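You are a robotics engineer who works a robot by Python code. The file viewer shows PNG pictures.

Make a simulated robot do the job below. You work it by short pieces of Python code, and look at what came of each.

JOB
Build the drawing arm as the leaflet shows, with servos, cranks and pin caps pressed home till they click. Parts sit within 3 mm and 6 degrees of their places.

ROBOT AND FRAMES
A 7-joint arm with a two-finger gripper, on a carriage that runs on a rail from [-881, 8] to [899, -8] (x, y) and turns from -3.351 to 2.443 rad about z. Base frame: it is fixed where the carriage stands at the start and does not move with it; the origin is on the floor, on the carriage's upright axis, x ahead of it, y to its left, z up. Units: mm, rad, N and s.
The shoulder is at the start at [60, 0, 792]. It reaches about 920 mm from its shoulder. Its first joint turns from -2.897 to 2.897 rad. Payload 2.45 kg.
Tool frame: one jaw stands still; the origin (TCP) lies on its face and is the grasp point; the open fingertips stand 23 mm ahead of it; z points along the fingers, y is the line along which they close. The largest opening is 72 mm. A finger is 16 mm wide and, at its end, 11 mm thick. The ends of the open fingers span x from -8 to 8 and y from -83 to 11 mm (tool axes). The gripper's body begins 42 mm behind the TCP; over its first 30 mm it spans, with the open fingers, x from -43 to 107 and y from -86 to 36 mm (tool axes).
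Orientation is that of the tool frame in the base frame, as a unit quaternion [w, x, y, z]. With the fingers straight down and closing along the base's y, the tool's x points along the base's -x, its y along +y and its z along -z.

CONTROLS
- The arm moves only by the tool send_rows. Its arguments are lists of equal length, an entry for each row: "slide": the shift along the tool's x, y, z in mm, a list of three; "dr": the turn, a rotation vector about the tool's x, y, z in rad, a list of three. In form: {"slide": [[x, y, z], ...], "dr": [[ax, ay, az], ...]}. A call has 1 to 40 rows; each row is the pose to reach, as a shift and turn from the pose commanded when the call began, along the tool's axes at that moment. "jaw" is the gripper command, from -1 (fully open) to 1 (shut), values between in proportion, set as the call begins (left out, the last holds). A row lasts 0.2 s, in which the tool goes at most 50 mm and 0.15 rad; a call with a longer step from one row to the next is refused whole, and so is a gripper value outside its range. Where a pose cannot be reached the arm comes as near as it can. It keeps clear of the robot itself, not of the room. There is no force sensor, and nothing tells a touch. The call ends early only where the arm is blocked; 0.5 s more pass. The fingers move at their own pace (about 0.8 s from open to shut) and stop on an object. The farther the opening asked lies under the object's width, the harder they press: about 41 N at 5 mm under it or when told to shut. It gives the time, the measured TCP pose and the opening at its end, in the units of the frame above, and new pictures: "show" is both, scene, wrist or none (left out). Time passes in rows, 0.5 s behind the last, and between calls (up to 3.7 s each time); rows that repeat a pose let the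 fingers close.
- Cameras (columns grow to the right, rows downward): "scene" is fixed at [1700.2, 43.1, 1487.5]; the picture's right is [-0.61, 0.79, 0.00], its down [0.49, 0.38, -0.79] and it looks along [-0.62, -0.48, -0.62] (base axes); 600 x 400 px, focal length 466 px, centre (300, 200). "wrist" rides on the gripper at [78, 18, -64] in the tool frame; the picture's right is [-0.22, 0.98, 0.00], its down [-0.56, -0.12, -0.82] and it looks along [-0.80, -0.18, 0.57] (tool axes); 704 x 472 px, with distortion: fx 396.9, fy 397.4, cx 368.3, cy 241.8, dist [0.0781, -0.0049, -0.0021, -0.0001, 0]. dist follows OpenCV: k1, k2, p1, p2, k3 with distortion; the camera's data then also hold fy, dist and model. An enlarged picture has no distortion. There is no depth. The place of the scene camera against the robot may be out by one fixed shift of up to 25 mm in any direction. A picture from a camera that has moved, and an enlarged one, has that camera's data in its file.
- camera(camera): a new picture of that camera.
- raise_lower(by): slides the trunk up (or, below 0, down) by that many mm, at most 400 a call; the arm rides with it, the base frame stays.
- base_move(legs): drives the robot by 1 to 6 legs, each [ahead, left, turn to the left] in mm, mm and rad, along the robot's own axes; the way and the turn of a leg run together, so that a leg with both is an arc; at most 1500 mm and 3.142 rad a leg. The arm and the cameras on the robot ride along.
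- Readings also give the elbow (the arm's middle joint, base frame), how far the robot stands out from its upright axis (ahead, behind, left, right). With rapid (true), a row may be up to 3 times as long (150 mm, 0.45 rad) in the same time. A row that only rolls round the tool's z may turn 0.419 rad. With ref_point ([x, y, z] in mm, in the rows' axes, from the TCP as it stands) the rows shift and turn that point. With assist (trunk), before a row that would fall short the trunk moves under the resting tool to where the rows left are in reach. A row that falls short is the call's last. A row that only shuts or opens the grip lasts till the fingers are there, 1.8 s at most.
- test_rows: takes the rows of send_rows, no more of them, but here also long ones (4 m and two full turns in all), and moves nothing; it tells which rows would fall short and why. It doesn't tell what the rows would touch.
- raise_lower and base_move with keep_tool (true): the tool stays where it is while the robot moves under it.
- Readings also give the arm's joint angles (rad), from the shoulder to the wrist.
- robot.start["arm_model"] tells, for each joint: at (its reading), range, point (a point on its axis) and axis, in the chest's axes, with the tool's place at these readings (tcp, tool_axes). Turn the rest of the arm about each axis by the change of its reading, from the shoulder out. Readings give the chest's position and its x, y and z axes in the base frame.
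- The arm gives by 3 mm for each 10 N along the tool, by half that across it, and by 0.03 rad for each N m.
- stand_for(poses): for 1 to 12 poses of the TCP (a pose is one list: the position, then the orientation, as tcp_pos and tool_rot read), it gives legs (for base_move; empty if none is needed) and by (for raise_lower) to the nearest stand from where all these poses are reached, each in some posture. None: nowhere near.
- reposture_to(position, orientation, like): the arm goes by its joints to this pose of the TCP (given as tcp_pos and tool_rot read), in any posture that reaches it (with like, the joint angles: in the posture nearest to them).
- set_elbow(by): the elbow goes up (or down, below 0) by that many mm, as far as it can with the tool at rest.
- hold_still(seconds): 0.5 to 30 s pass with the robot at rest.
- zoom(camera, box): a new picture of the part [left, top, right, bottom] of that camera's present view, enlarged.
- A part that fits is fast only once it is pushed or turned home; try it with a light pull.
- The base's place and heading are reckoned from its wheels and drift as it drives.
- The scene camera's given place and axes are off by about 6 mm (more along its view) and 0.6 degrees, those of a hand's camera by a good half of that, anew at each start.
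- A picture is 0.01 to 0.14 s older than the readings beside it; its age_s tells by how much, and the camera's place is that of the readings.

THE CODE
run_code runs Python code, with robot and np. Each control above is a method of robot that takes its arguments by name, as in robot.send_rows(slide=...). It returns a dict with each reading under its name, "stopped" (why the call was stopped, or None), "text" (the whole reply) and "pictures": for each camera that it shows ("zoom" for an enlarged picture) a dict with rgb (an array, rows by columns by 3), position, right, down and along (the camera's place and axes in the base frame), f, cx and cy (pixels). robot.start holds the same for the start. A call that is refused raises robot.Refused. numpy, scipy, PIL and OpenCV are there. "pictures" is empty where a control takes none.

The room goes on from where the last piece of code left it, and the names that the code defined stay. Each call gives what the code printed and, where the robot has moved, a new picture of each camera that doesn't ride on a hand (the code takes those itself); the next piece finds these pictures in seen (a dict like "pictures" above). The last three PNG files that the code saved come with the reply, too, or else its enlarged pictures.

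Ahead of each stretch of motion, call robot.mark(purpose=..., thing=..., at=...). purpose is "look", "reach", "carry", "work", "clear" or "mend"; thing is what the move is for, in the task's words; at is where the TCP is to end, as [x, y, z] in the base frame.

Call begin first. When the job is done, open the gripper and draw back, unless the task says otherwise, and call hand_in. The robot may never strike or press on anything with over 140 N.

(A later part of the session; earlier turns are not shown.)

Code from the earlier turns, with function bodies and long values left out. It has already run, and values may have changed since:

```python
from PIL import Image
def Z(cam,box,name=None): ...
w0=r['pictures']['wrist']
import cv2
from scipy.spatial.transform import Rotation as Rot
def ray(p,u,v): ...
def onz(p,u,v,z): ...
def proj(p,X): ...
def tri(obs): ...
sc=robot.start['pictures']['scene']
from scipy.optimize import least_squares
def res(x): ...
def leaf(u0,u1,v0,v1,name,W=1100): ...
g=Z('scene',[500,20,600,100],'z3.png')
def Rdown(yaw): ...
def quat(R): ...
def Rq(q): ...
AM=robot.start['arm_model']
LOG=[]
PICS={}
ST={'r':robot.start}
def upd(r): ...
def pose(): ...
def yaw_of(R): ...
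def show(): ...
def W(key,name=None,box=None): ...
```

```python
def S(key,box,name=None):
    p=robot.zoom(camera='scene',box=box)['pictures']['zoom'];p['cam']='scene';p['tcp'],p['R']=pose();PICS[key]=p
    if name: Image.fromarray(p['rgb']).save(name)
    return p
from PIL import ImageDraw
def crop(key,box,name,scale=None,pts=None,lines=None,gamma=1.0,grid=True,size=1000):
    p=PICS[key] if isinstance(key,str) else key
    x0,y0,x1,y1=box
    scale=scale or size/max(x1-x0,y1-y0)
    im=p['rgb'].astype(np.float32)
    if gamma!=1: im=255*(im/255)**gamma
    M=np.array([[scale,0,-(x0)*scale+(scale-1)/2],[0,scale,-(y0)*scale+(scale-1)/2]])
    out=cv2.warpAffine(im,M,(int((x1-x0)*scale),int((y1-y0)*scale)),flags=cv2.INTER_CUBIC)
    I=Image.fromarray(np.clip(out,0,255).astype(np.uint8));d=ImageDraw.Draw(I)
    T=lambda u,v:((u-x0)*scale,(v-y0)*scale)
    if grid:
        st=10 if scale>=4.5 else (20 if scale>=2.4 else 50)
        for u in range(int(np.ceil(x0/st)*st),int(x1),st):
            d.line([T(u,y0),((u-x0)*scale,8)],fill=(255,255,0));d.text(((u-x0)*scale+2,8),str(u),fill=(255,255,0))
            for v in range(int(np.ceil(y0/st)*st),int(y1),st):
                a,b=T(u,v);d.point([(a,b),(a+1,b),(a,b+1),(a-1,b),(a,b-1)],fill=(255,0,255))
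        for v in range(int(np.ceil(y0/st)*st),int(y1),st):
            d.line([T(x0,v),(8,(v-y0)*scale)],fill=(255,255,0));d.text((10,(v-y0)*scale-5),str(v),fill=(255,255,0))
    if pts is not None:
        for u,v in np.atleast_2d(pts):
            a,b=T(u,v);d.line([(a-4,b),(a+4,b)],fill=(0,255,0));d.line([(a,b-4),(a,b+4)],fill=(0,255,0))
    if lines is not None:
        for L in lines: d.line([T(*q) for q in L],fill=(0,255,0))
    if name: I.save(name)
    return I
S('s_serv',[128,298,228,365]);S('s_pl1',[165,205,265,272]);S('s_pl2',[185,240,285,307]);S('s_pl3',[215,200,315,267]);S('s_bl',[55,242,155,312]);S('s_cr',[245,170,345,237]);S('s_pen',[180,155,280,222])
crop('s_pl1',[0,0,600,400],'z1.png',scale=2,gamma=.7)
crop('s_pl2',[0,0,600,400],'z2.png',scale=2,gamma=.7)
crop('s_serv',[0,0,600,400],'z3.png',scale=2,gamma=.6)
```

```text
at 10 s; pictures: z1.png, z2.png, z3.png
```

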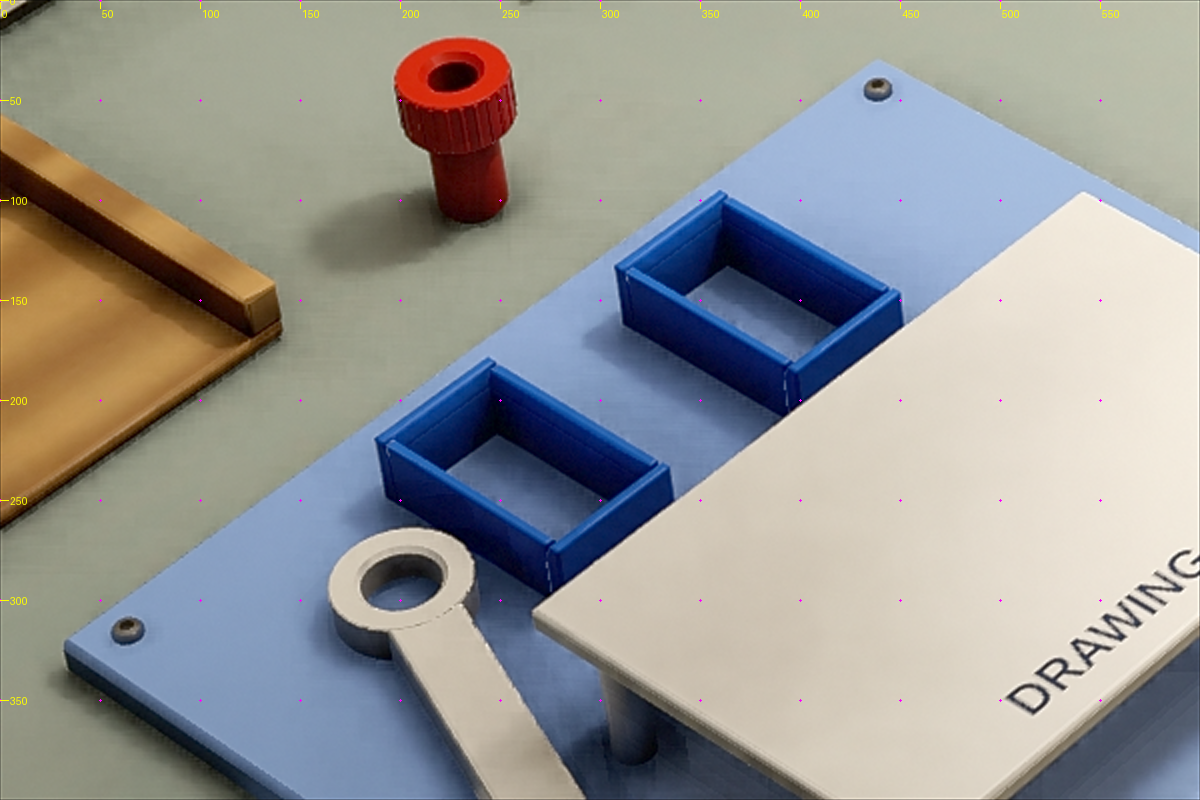

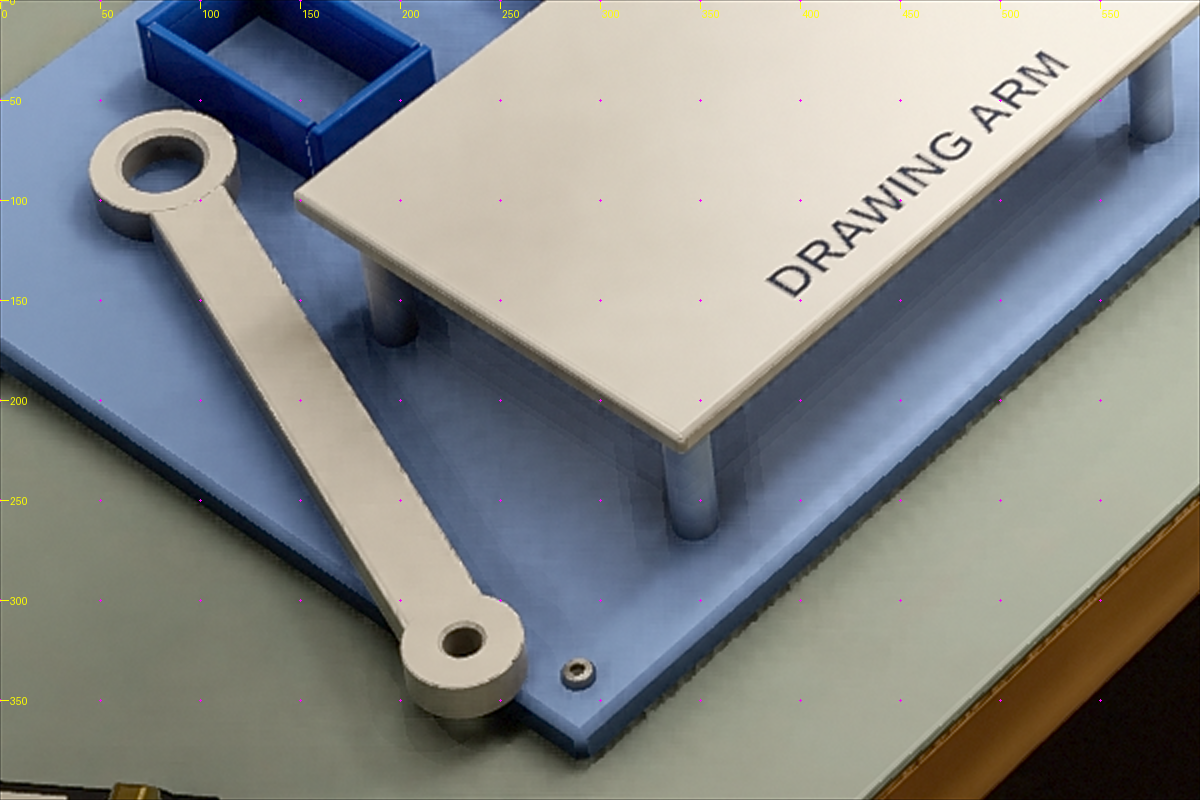

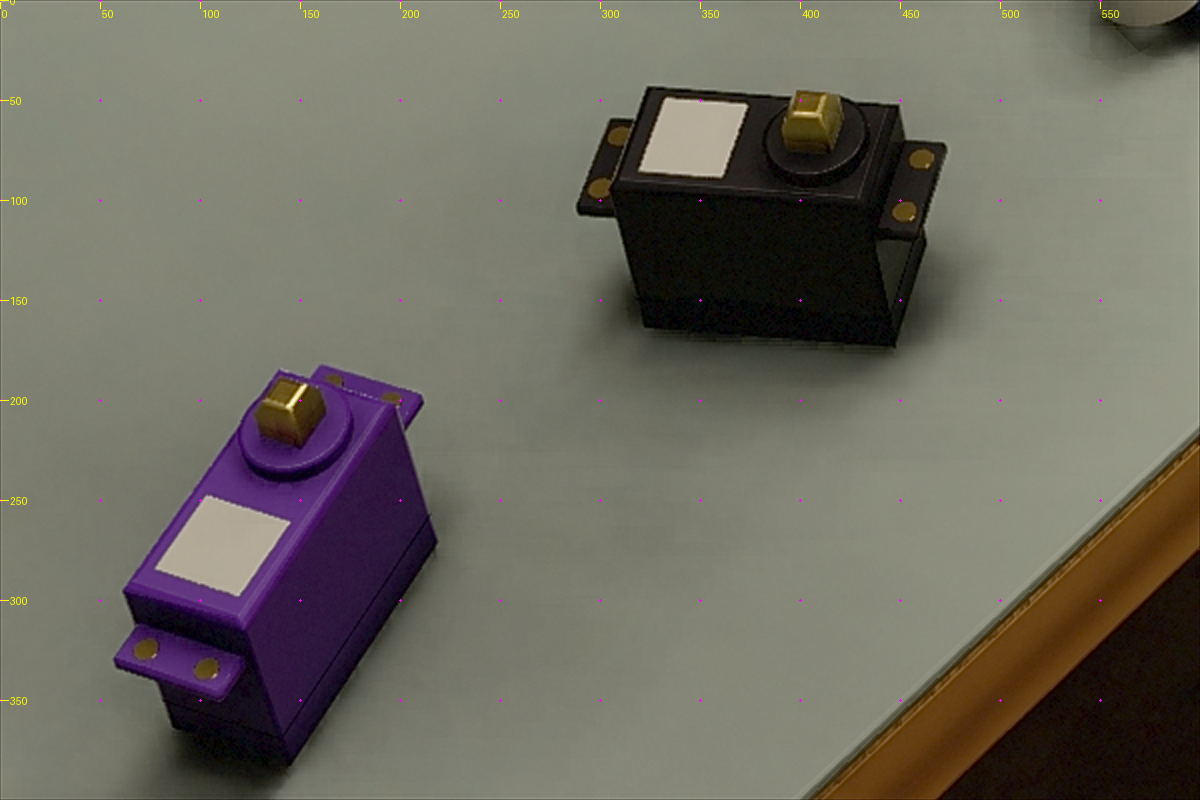

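```python
OBS=[]  # (point name, picture key, u, v)
def ob(key,sc_=1,off=(0,0),**kw):
    global OBS
    for n,(u,v) in kw.items():
        OBS=[o for o in OBS if not(o[0]==n and o[1]==key)]
        OBS.append((n,key,u/sc_+off[0],v/sc_+off[1]))
ob('s_pl1',2,sBR=(877,84),sBL=(127,625),tBR=(1084,192),tBL=(533,610),wlB=(402,578))
ob('s_pl2',2,sFL=(577,668),tFL=(682,440),wlS=(462,639))
ob('s_serv',2,k1=(723,177),k2=(748,102),k3=(664,97),k4=(638,171),p1=(291,521),p2=(206,495),p3=(156,570),p4=(240,595))
ob('o1a',sBR=(50,234),sBL=(367,374),sFL=(632,93),tBR=(195,152),tBL=(451,280),tFL=(614,103),wlB=(360,310),wlS=(625,142))
ob('o1b',k1=(365,292),k2=(306,297),k3=(287,342),k4=(346,337),p1=(553,413),p2=(516,455),p3=(559,459),p4=(596,417))
CAL={'s':np.zeros(6),'w':np.zeros(6),'v':{}}
def vid(p): return tuple(np.round(p['position'],1))
def corr(p,cal=None):
    cal=cal or CAL
    if isinstance(p,str): p=PICS[p]
    q=dict(p);A=np.stack([p['right'],p['down'],p['along']],1).astype(float)
    U,_,Vt=np.linalg.svd(A);A=U@Vt
    pos=np.array(p['position'],float)
    if p['cam']=='scene':
        c=cal['s'];pos=pos+c[:3];A=Rot.from_rotvec(c[3:]).as_matrix()@A
    else:
        c=cal['w'];pos=pos+A@c[:3];A=A@Rot.from_rotvec(c[3:]).as_matrix()
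        v=cal['v'].get(vid(p))
        if v is not None: pos=pos+v[:3];A=Rot.from_rotvec(v[3:]).as_matrix()@A
    q['position']=pos;q['right'],q['down'],q['along']=A.T;return q
PT={};SAMEZ=[['sBR','sBL','sFL','sFR'],['tBR','tBL','tFL','tFR'],['k1','k2','k3','k4','p1','p2','p3','p4'],['wlB','wlS']]
EXTRA=[]
def ba(sv=(0.6,0.0015),verbose=True):
    names=sorted({o[0] for o in OBS if len({vid(PICS[k[1]]) for k in OBS if k[0]==o[0]})>1})
    O=[o for o in OBS if o[0] in names]
    vs=sorted({vid(PICS[o[1]]) for o in O if PICS[o[1]]['cam']=='wrist'})
    X0=[tri([(corr(o[1]),o[2],o[3]) for o in O if o[0]==n])[0] for n in names]
    def unpack(x):
        cal={'s':x[:6]*[1,1,1,.001,.001,.001],'w':x[6:12]*[1,1,1,.001,.001,.001],'v':{v:x[12+6*i:18+6*i]*[1,1,1,.001,.001,.001] for i,v in enumerate(vs)}}
        return cal,dict(zip(names,x[12+6*len(vs):].reshape(-1,3)))
    keys=sorted({o[1] for o in O});G={k:[o for o in O if o[1]==k] for k in keys}
    def rp(cal,P):
        out=[]
        for k in keys:
            c=corr(k,cal);X=np.array([P[o[0]] for o in G[k]]);e=np.atleast_2d(proj(c,X))-np.array([o[2:] for o in G[k]])
            d=(X-c['position'])@c['along'];mm=(d/c['f'])[:,None]
            out.append((e*mm,np.sqrt((0.6*mm)**2+0.12**2)))
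        return out
    def f(x):
        cal,P=unpack(x);r=[(e/s).ravel() for e,s in rp(cal,P)]
        r.append(cal['s']/[20,20,20,.01,.01,.02]);r.append(cal['w']/[2.5,2.5,3.5,.005,.005,.005])
        for v in vs: r.append(cal['v'][v]/([sv[0]]*3+[sv[1]]*3))
        for g in SAMEZ:
            z=np.array([P[n][2] for n in g if n in P])
            if len(z)>1: r.append((z-z.mean())/0.15)
        for e in EXTRA: r.append(np.atleast_1d(e(cal,P)))
        return np.concatenate(r)
    x0=np.concatenate([CAL['s']*[1,1,1,1e3,1e3,1e3],CAL['w']*[1,1,1,1e3,1e3,1e3],np.zeros(6*len(vs)),np.ravel(X0)])
    s=least_squares(f,x0,loss='soft_l1',f_scale=2.5,max_nfev=40)
    cal,P=unpack(s.x);CAL.update(cal);PT.update(P)
    if verbose:
        print('cost',round(s.cost,1),'scene',cal['s']*[1,1,1,1e3,1e3,1e3],'wrist',cal['w']*[1,1,1,1e3,1e3,1e3])
        for v in vs: print('  view',np.array(v),cal['v'][v]*[1,1,1,1e3,1e3,1e3])
        for k,(e,sg) in zip(keys,rp(cal,P)):
            n=np.linalg.norm(e,axis=1);print('  ',k,'rms %.2f'%np.sqrt((n**2).mean()),'worst',G[k][n.argmax()][0],'%.2f'%n.max())
    return s
s=ba()
for n in PT: print(n,PT[n])
# arm model
AX=np.array(AM['axis'],float);AX/=np.linalg.norm(AX,axis=1)[:,None];AP=np.array(AM['point']);Q0=np.array(AM['at']);RNG=np.array(AM['range'])
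CH=np.array([895.6,-8.0,971.5]);CA=np.array(ST['r']['chest axes'])
def fk(q):
    R=np.eye(3);t=np.zeros(3);el=None
    for i in range(7):
        Ri=Rot.from_rotvec(AX[i]*(q[i]-Q0[i])).as_matrix()
        if i==3: el=R@AP[3]+t
        t=t+R@(AP[i]-Ri@AP[i]);R=R@Ri
    return CH+CAm@(R@np.array(AM['tcp'])+t),CAm@R@np.array(AM['tool_axes']).T,CH+CAm@el
CAm=CA.T
print(fk(ST['r']['joint angles']),pose(),ST['r']['elbow'])
```

```text
cost 9.1 scene [ -2.9  -11.58  17.88   2.64  -8.16  -0.63] wrist [ 0.12 -0.3   0.07 -5.78  0.02 -0.83]
  view [ 962.3 -325.  1248.4] [ 0.    0.01 -0.02 -0.45 -0.15  0.04]
   o1a rms 0.26 worst tBR 0.36
   o1b rms 0.11 worst k4 0.16
   s_pl1 rms 0.18 worst tBR 0.29
   s_pl2 rms 0.13 worst tFL 0.19
   s_serv rms 0.11 worst p3 0.18
k1 [1391.33 -465.5   805.24]
k2 [1379.06 -473.2   805.23]
k3 [1386.46 -484.62  805.26]
k4 [1398.79 -476.74  805.36]
p1 [1471.95 -468.78  805.31]
p2 [1476.64 -482.39  805.3 ]
p3 [1489.02 -478.05  805.22]
p4 [1484.28 -464.65  805.22]
sBL [1295.65 -619.07  778.31]
sBR [1101.48 -615.9   778.36]
sFL [1297.51 -444.84  778.38]
tBL [1269.58 -535.26  812.53]
tBR [1128.96 -532.88  812.51]
tFL [1270.47 -442.31  812.42]
wlB [1260.83 -582.97  784.61]
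wlS [1308.15 -460.18  784.71]
(array([ 996.91, -397.95, 1185.4 ]), array([[-0.62,  0.79, -0.  ],
       [ 0.79,  0.62, -0.  ],
       [-0.  , -0.  , -1.  ]]), array([ 933.69,  -77.74, 1378.52])) (array([ 997.2, -398. , 1185.3]), array([[-0.62,  0.79,  0.  ],
       [ 0.79,  0.62,  0.  ],
       [ 0.  ,  0.  , -1.  ]])) [933.4, -74.9, 1377.2]
at 10 s; pictures: none, as the robot has not moved
```

```python
def ik(p,R,q,it=60):
    q=np.array(q,float)
    for _ in range(it):
        p0,R0,_e=fk(q);e=np.r_[(p-p0)/500,Rot.from_matrix(R@R0.T).as_rotvec()]
        if np.linalg.norm(e)<1e-5: break
        J=np.zeros((6,7))
        for i in range(7):
            d=q.copy();d[i]+=1e-5;p1,R1,_e=fk(d);J[:,i]=np.r_[(p1-p0)/500,Rot.from_matrix(R1@R0.T).as_rotvec()]/1e-5
        dq=J.T@np.linalg.solve(J@J.T+1e-4*np.eye(6),e);q+=dq*min(1,0.2/np.abs(dq).max())
    return q,np.linalg.norm(e)
def iktrack(p,yaw,p0=None,y0=None,q=None,n=8):
    if p0 is None: p0,R0=pose();y0=yaw_of(R0);q=ST['r']['joint angles']
    for t in np.linspace(0,1,n+1)[1:]:
        q,e=ik(p0+(np.array(p)-p0)*t,Rdown(np.radians(y0+(yaw-y0)*t)),q,8)
    return q,e
for n,P,ys in [('black',[1385,-465,795],[123,-57]),('purple',[1472,-476,795],[199,19]),('pocket',[1230,-580,800],[90,270,0,180,-90]),('crank',[980,-500,780],[0,90,180,270])]:
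    for y in ys:
        q,e=iktrack(P,y);print(n,y,q,round(e,4))
for n,k,uv,z in [('blB','s_bl',None,0)]: pass
print('blue link',onz(corr('o1c'),181,300,791),onz(corr('o1c'),534,259,777))
crop('s_bl',[0,0,600,400],'z1.png',scale=2,gamma=.6)
crop('s_cr',[0,0,600,400],'z2.png',scale=2,gamma=1)
crop('s_pen',[0,0,600,400],'z3.png',scale=2,gamma=.8)
```

```text
black 123 [-0.18  0.95 -0.03  1.4  -0.21  0.93 -0.01] 0.0
black -57 [-0.44  1.01 -0.48  1.4   0.27  1.02  2.76] 0.0
purple 199 [-0.18  1.14  0.15  0.96 -0.5   1.23 -1.25] 0.0
purple 19 [-0.36  1.16 -0.3   0.96 -0.04  1.25  1.64] 0.0
pocket 90 [ 0.04  0.94 -0.18  1.43 -0.04  0.93  0.12] 0.0
pocket 270 [ 0.28  0.94  0.22  1.43 -0.49  0.93 -2.69] 0.0
pocket 0 [-0.09  0.97 -0.42  1.43  0.21  0.98  1.49] 0.0
pocket 180 [ 0.16  0.93  0.02  1.43 -0.26  0.91 -1.28] 0.0
pocket -90 [-0.22  1.04 -0.68  1.43  0.44  1.09  2.86] 0.0
crank 0 [ 0.29  0.75 -0.35  2.06  0.47  0.5   1.  ] 0.0
crank 90 [ 0.41  0.73 -0.19  2.06  0.24  0.44 -0.33] 0.0
crank 180 [ 0.52  0.72 -0.06  2.06  0.    0.42 -1.67] 0.0
crank 270 [ 0.63  0.72  0.08  2.06 -0.26  0.42 -3.  ] 0.0
blue link [1369.47 -729.17  791.  ] [1485.56 -665.38  777.  ]
at 10 s; pictures: z1.png, z2.png, z3.png
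```

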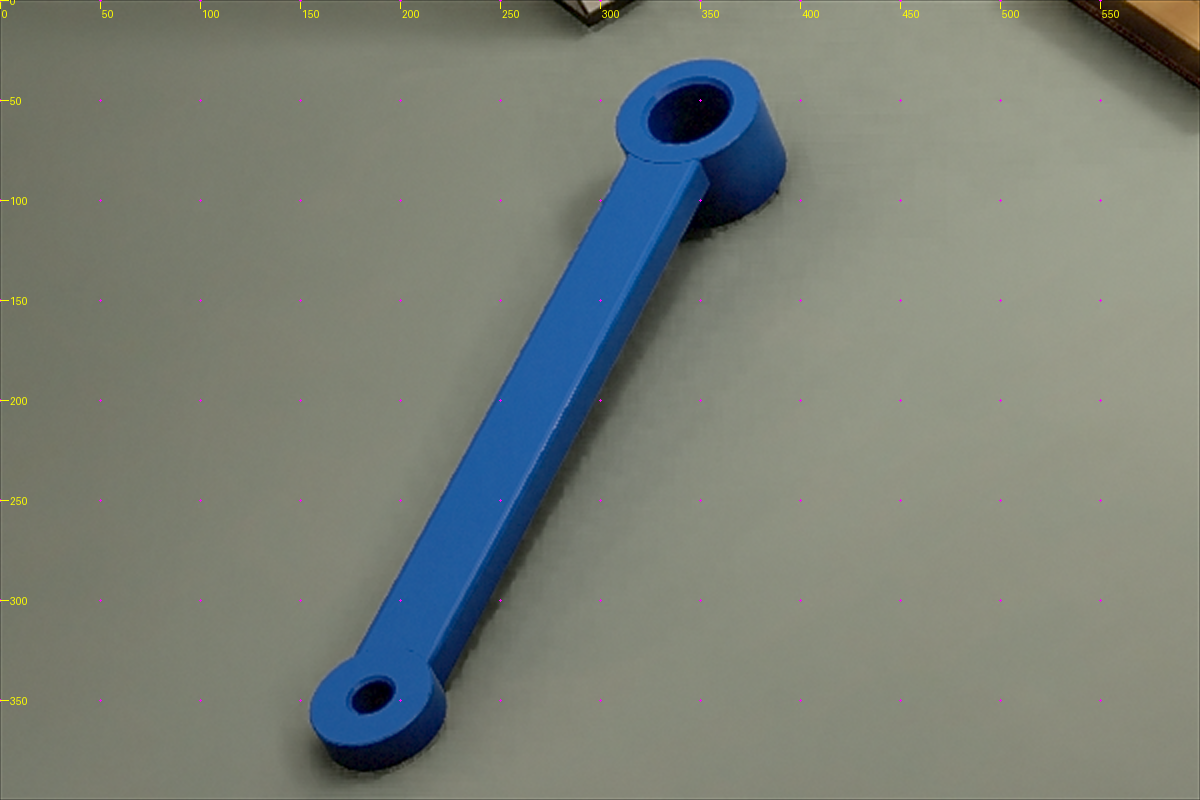

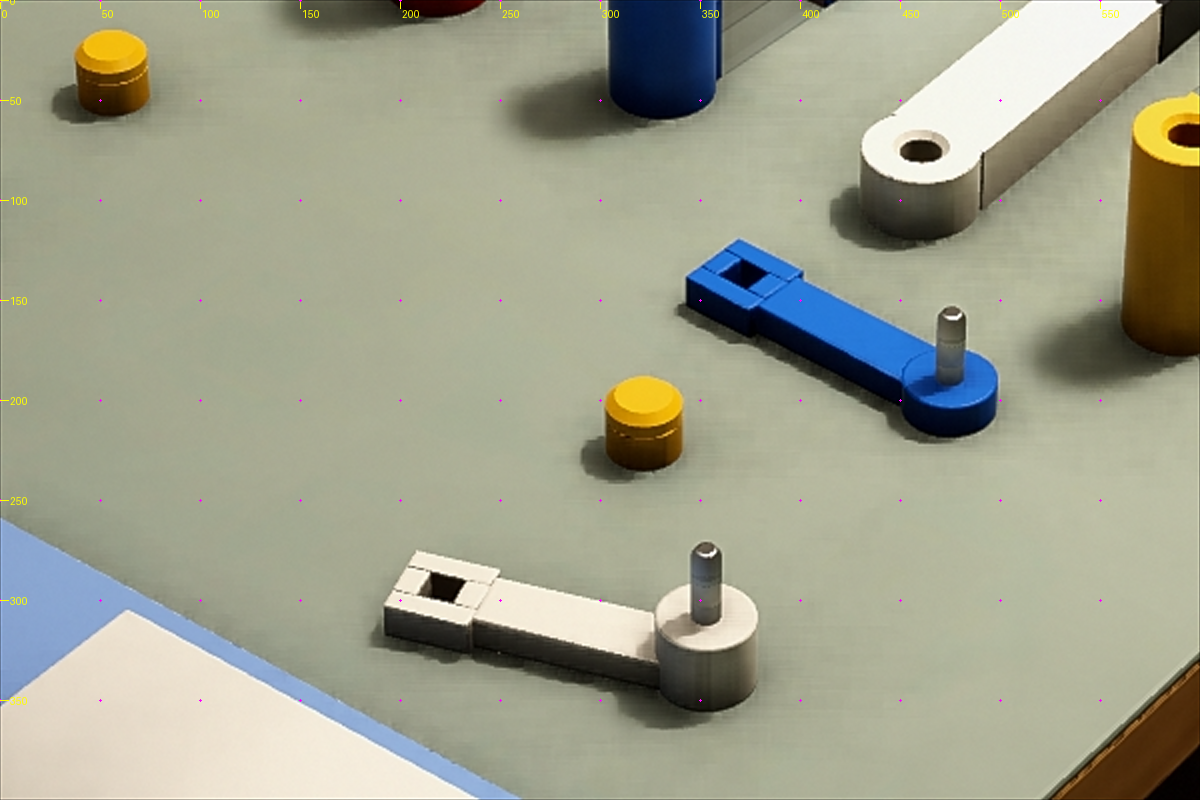

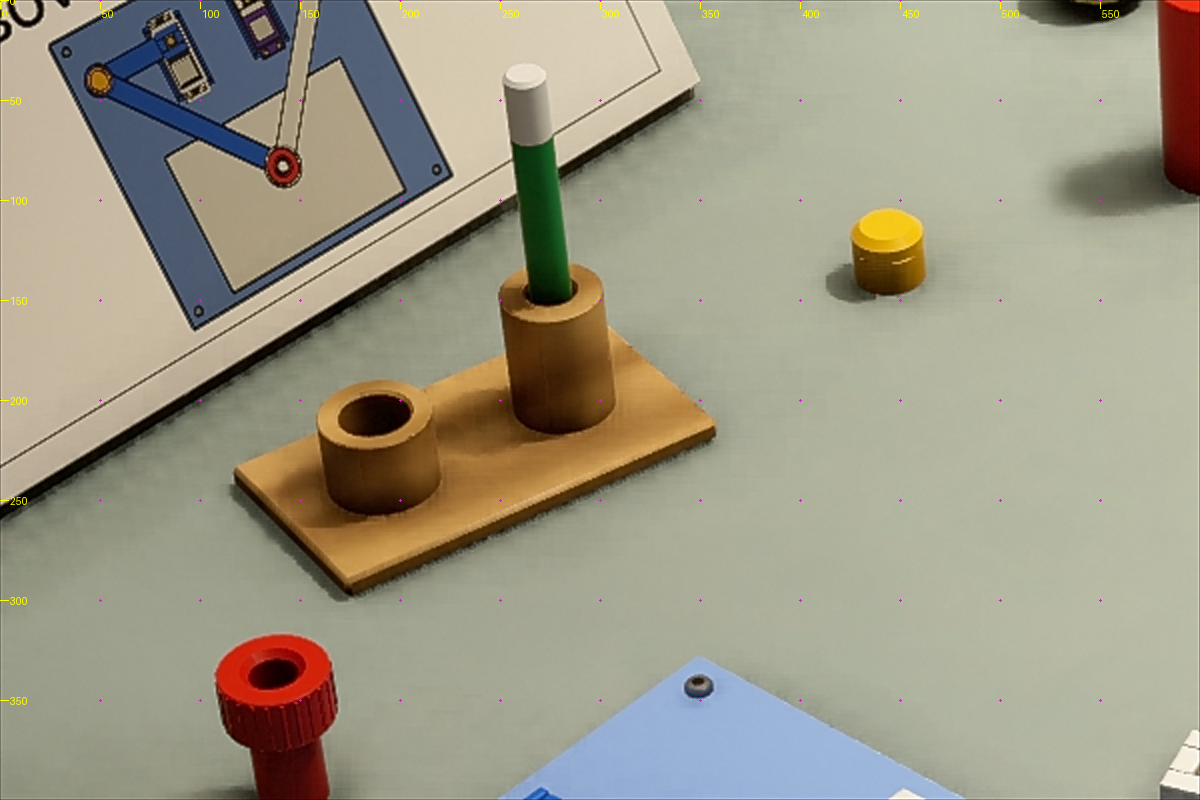

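```python
from scipy.spatial.transform import Slerp
p_,R_,_e=fk(ST['r']['joint angles'])
CMD={'p':(pose()[0]+p_)/2+[0,0,-0.8],'R':pose()[1]}
def RY(deg): return Rdown(np.radians(deg))
def jaw_of(w): return float(np.clip(1-2*w/72,-1,1))
def plan(wps,v=200,w=0.65,blend=0.4):
    P=[CMD['p']];Rs=[CMD['R']];T=[0.]
    for wp in wps:
        p=np.array(wp[0],float);R=wp[1] if wp[1] is not None else Rs[-1];vv=wp[2] if len(wp)>2 else v
        a=Rot.from_matrix(Rs[-1].T@R).magnitude()
        T.append(T[-1]+max(np.linalg.norm(p-P[-1])/vv,a/w,0.02));P.append(p);Rs.append(R)
    P=np.array(P);T=np.array(T);n=max(1,int(np.ceil((T[-1]+blend)/0.2-1e-6)));k=(T[-1]+blend)/(n*0.2)
    sl=Slerp(T,Rot.from_matrix(Rs));out=[]
    for i in range(1,n+1):
        tt=np.clip(i*0.2*k-np.linspace(0,blend,21),0,T[-1])
        out.append((np.array([np.interp(tt,T,P[:,j]).mean() for j in range(3)]),sl(np.clip(tt.mean(),0,T[-1])).as_matrix()))
    return out
def rows(path):
    return dict(slide=[(CMD['R'].T@(p-CMD['p'])).round(3).tolist() for p,R in path],dr=[Rot.from_matrix(CMD['R'].T@R).as_rotvec().round(5).tolist() for p,R in path])
def send(path,grip=None,quiet=False):
    while path:
        part,path=path[:40],path[40:]
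        kw=rows(part)
        if grip is not None: kw['jaw']=jaw_of(grip)
        r=upd(robot.send_rows(**kw));CMD['p'],CMD['R']=part[-1][0].copy(),part[-1][1].copy()
        LOG.append((CMD['p'].copy(),CMD['R'].copy(),r))
        if r['stopped'] or 'short' in r['text']: print('!!',r['text']);break
    if not quiet: rep()
    return r
def rep():
    r=ST['r'];p,R=pose();pf,Rf,_e=fk(r['joint angles'])
    print('t',r['clock'],'cmd',CMD['p'],'yaw %.1f'%yaw_of(CMD['R']),'| read-cmd',p-CMD['p'],'fk-cmd',pf-CMD['p'],'rot mrad',(Rot.from_matrix(R@CMD['R'].T).as_rotvec()*1e3).round(),'w',r['gripper_width'],'q',r['joint angles'])
def move(wps,grip=None,**k): return send(plan(wps,**k),grip)
def test(wps,**k):
    path=plan(wps,**k);st=int(np.ceil(len(path)/40));path=path[::-1][::st][::-1]
    print(robot.test_rows(**rows(path))['text'])
def camtcp(p):
    A=np.stack([p['right'],p['down'],p['along']],1);return np.array(p['position'])-A@CAMT
A0=np.stack([w0['right'],w0['down'],w0['along']],1);RCT=Rq(robot.start['tool_rot']).T@A0   # camera axes in tool
CAMT=RCT.T@np.array([78,18,-64.])
test([([1190,-400,1000],RY(123.3)),([1378,-452,890],RY(123.3))])
robot.mark(purpose='reach',thing='black servo',at=[1375,-470,810])
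move([([1190,-400,1000],RY(123.3))],grip=44)
p=W('o2','w.png');print(camtcp(p)-CMD['p'])
```

```text
every row is in reach
t 12.1 cmd [1190. -400. 1000.] yaw 123.3 | read-cmd [ 1.7  0.6 -2.4] fk-cmd [ 1.46  0.65 -0.78] rot mrad [-4.  2.  4.] w 44.1 q [-0.002, 0.286, -0.028, 1.948, -0.279, 1.059, -0.232]
[ 1.93  0.94 -0.45]
at 12 s; pictures: scene, w.png
```

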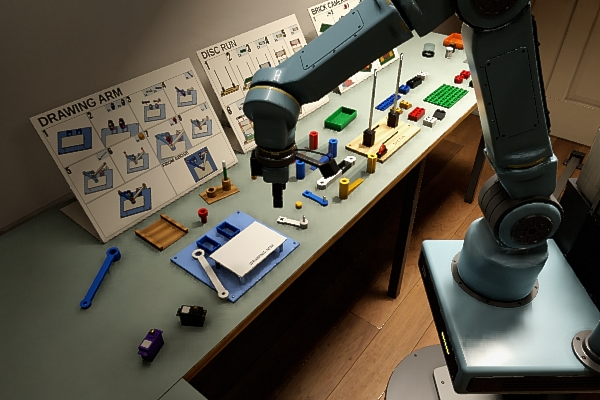

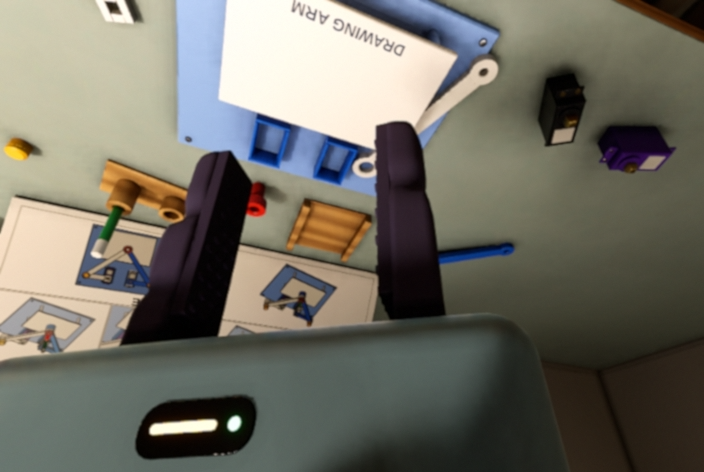

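```python
W('o2a',None,[170,60,380,201]);W('o2b',None,[520,60,690,174]);W('o2c',None,[400,10,520,90]);W('o2d',None,[0,110,280,298]);W('o2e',None,[420,210,540,290]);W('o2f',None,[60,0,180,80])
crop('o2a',[0,0,704,474],'z1.png',scale=1.7,gamma=.8)
crop('o2b',[0,0,704,474],'z2.png',scale=1.7,gamma=.7)
crop('o2c',[0,0,704,474],'z3.png',scale=1.7,gamma=1)
print(PICS['o2']['position'],PICS['o2a']['position'],PICS['o2c']['position'])
```

```text
[1163.8 -324.  1063.4] [1163.8 -324.  1063.4] [1163.8 -324.  1063.4]
at 12 s; pictures: z1.png, z2.png, z3.png
```

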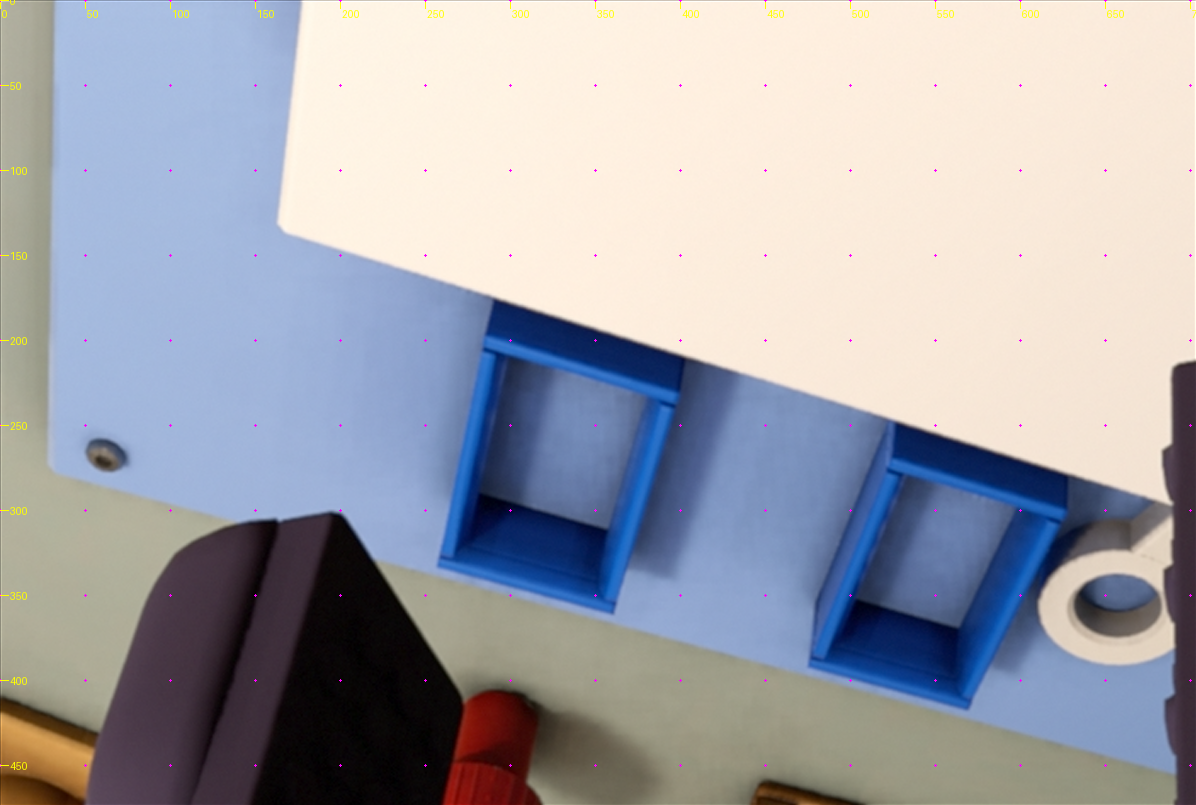

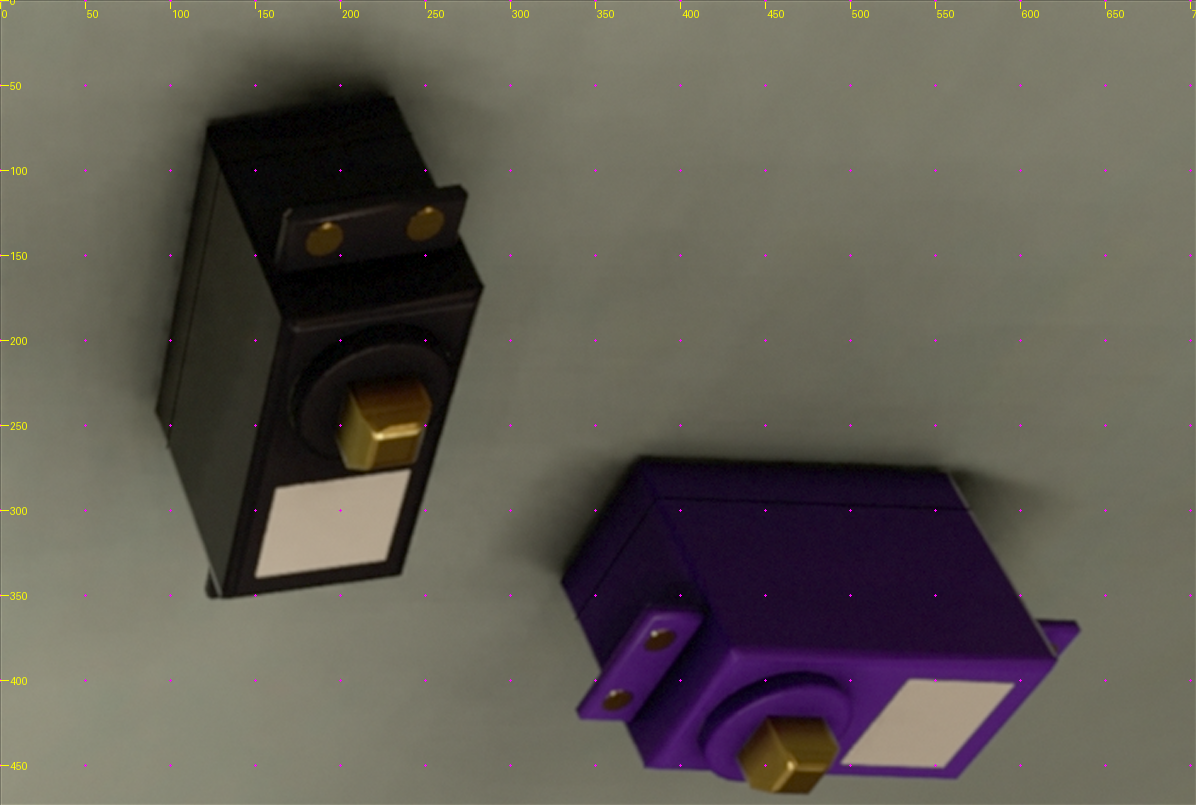

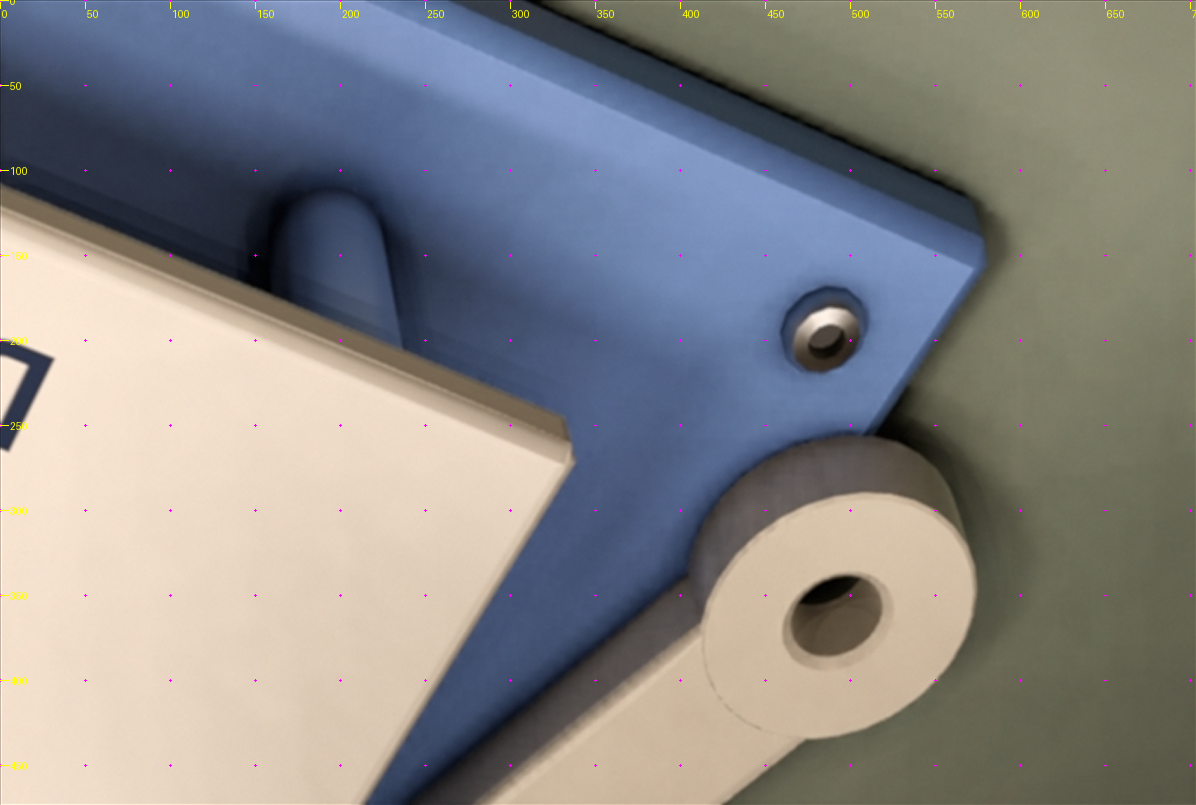

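```python
ob('o2a',1.7,sBR=(104,459),tBR=(280,231),wlB=(1118,607),R1=(484,345),R2=(680,402),R3=(613,613),R4=(438,566),L1=(887,468),L2=(1066,518),L3=(969,709),L4=(809,665),Rb4=(480,493),Rb3=(609,529),Lb4=(855,601),Lb3=(959,628))
ob('s_pl1',2,R1=(901,291),R2=(790,367),R3=(615,266),R4=(722,191),L1=(670,466),L2=(553,548),L3=(375,439),L4=(490,358),Lb4=(496,433),Rb4=(728,265))
ob('o2b',1.7,k1=(411,469),k2=(275,488),k3=(255,578),k4=(386,560),p1=(909,679),p2=(841,764),p3=(944,768),p4=(1015,683),kb1=(393,96),kb2=(208,125),kb3=(156,412),pb1=(640,457),pb2=(562,582),pb4=(952,472),ke1=(426,223),ke2=(324,238),pe1=(659,639),pe2=(617,700))
ob('s_serv',2,kb1=(895,346),kb4=(644,327),pb4=(289,765),pb1=(437,542),pb3=(172,728),ke1=(904,211),ke2=(921,159),pe1=(391,398),pe2=(334,380))
ob('o1b',ke1=(390.5,180),ke2=(346.5,184),pe1=(444,390),pe2=(419,419),kb1=(364,131),kb2=(283,139),kb3=(229,273),pb1=(433,315),pb2=(386,374),pb4=(566,329))
ob('o2c',1.7,sFL=(826,341),wlS=(838,620),tFL=(569,462))
ob('s_bl',2,blB=(687,110),blS=(371,695));ob('o1c',blB=(181,300),blS=(534,259.5))
SAMEZ+=[['R1','R2','R3','R4','L1','L2','L3','L4'],['kb1','kb2','kb3','kb4','pb1','pb2','pb3','pb4'],['Rb4','Lb4']]
s=ba()
for n in PT: print(n,PT[n])
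```

```text
cost 61.0 scene [ -4.49 -15.01  14.15   2.04  -3.99  -0.74] wrist [ 0.1   0.04  0.89 -7.28  1.86 -1.14]
  view [ 962.3 -325.  1248.4] [ 0.42  0.13  0.38 -0.26  0.19 -0.03]
  view [1163.8 -324.  1063.4] [-0.42 -0.12 -0.4  -0.28 -0.42  0.23]
   o1a rms 0.43 worst tFL 1.02
   o1b rms 0.19 worst pb1 0.30
   o1c rms 0.15 worst blS 0.19
   o2a rms 0.25 worst L1 0.54
   o2b rms 0.16 worst pb1 0.35
   o2c rms 0.17 worst tFL 0.28
   s_bl rms 0.14 worst blS 0.16
   s_pl1 rms 0.42 worst L1 0.88
   s_pl2 rms 0.25 worst tFL 0.39
   s_serv rms 0.16 worst p3 0.35
k1 [1389.57 -464.73  809.4 ]
k2 [1377.39 -472.38  809.38]
k3 [1384.7  -483.72  809.41]
k4 [1396.85 -475.97  809.48]
p1 [1469.5  -467.91  809.45]
p2 [1474.2  -481.43  809.47]
p3 [1486.54 -477.14  809.45]
p4 [1481.82 -463.76  809.41]
sBL [1294.56 -617.09  783.1 ]
sBR [1101.79 -614.17  783.18]
sFL [1296.47 -444.29  783.15]
tBL [1268.71 -534.1   816.93]
tBR [1129.13 -531.87  816.94]
tFL [1269.63 -442.42  816.86]
wlB [1259.95 -581.39  789.09]
wlS [1306.9  -459.63  789.16]
L1 [1214.5  -558.85  796.55]
L2 [1242.98 -559.22  796.58]
L3 [1242.48 -605.91  796.48]
L4 [1214.46 -605.2   796.51]
Lb4 [1219.91 -600.92  783.4 ]
R1 [1154.72 -557.74  796.61]
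R2 [1182.87 -558.48  796.59]
R3 [1181.99 -605.07  796.49]
R4 [1154.23 -604.42  796.55]
Rb4 [1158.23 -600.    783.16]
blB [1370.66 -728.91  792.84]
blS [1483.23 -662.86  781.77]
kb1 [1379.88 -443.86  774.33]
kb2 [1363.11 -454.35  774.36]
kb3 [1384.51 -488.24  774.42]
ke1 [1373.64 -443.01  801.65]
ke2 [1365.05 -448.46  801.44]
pb1 [1446.89 -472.4   774.34]
pb2 [1453.53 -491.49  774.39]
pb4 [1485.07 -459.48  774.48]
pe1 [1444.19 -478.45  801.9 ]
pe2 [1447.3  -487.89  801.96]
at 12 s; pictures: none, as the robot has not moved
```

```python
Rk=RY(122.7);ck=np.array([1382.2,-466.05,0])
pre=ck+Rk[:,1]*16+[0,0,860]
move([(pre+[-25,10,25],Rk),(pre,Rk,120)],grip=38)
p=W('k','w.png');print(camtcp(p)-CMD['p'])
W('ka',None,[230,0,470,161]);crop('ka',[0,0,704,474],'z1.png',scale=1.7,gamma=.7)
S('s_k',[160,255,260,322],'z2.png')
```

```text
t 14.5 cmd [1395.66 -457.41  860.  ] yaw 122.7 | read-cmd [ 2.14  0.11 -1.6 ] fk-cmd [ 1.5   0.4  -0.88] rot mrad [-2.  1.  6.] w 38.0 q [-0.197, 0.862, -0.01, 1.36, -0.284, 1.075, -0.012]
[ 1.26  1.32 -1.4 ]
at 15 s; pictures: scene, w.png, z1.png, z2.png
```

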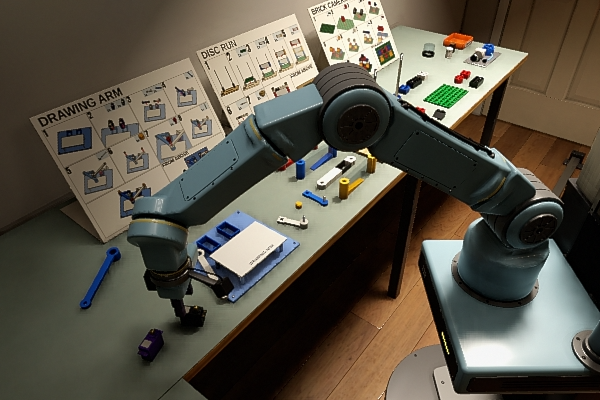

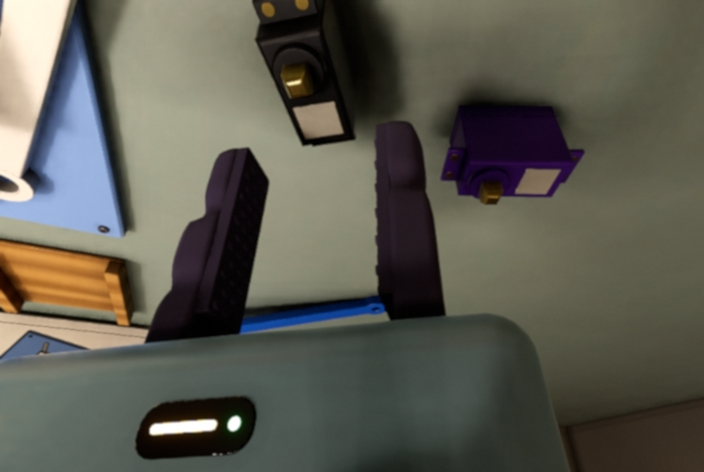

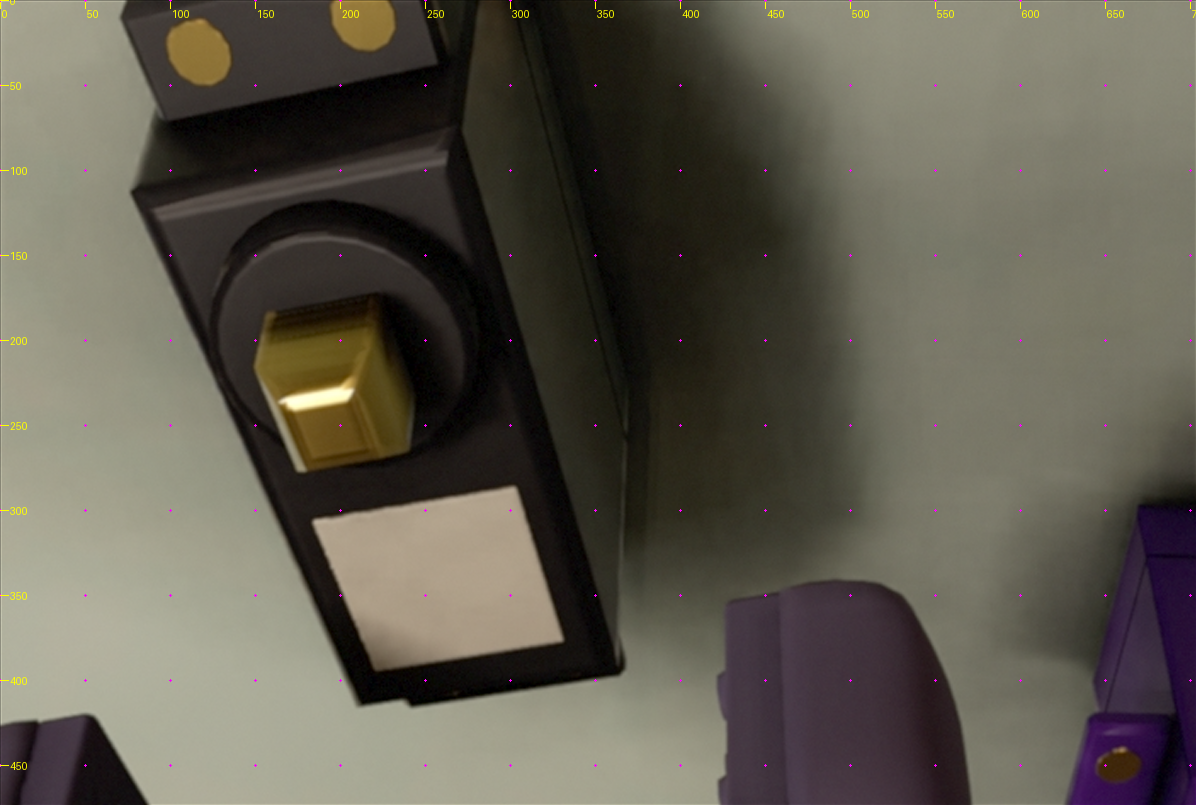

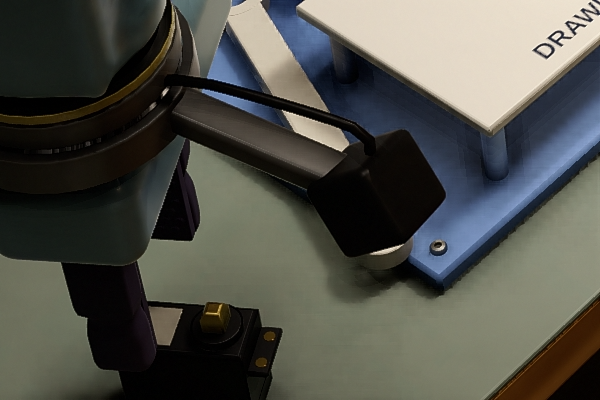

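```python
W('kb',None,[430,90,610,211]);W('kc',None,[190,100,440,268]);W('kd',None,[0,150,180,271])
crop('kb',[0,0,704,474],'z1.png',scale=1.7,gamma=.7)
def toolpose(key,cal=True):
    p=PICS[key];A=np.stack([p['right'],p['down'],p['along']],1);U,_,Vt=np.linalg.svd(A);A=U@Vt
    pos=np.array(p['position'],float);v=CAL['v'].get(vid(p)) if cal else None
    if v is not None: pos=pos+v[:3];A=Rot.from_rotvec(v[3:]).as_matrix()@A
    return pos-A@CAMT,A@RCT.T
t,R=toolpose('kc');w=38
box=lambda y0,y1:[np.array(L) for L in ([[8,y0,-20],[8,y0,23],[-8,y0,23],[-8,y0,-20]],[[8,y0,23],[8,y1,23],[8,y1,10]])]
L=[proj(corr('kc'),t+l@R.T) for l in box(0,11)+box(-w,-w-11)]
crop('kc',[0,0,704,474],'z2.png',scale=1.7,gamma=.5,lines=L)
crop('kd',[0,0,704,474],'z3.png',scale=1.7,gamma=1)
print(RCT,CAMT)
```

```text
[[-0.22 -0.56 -0.8 ]
 [ 0.98 -0.12 -0.18]
 [ 0.   -0.82  0.57]] [   0.37    6.56 -102.28]
at 15 s; pictures: z1.png, z2.png, z3.png
```

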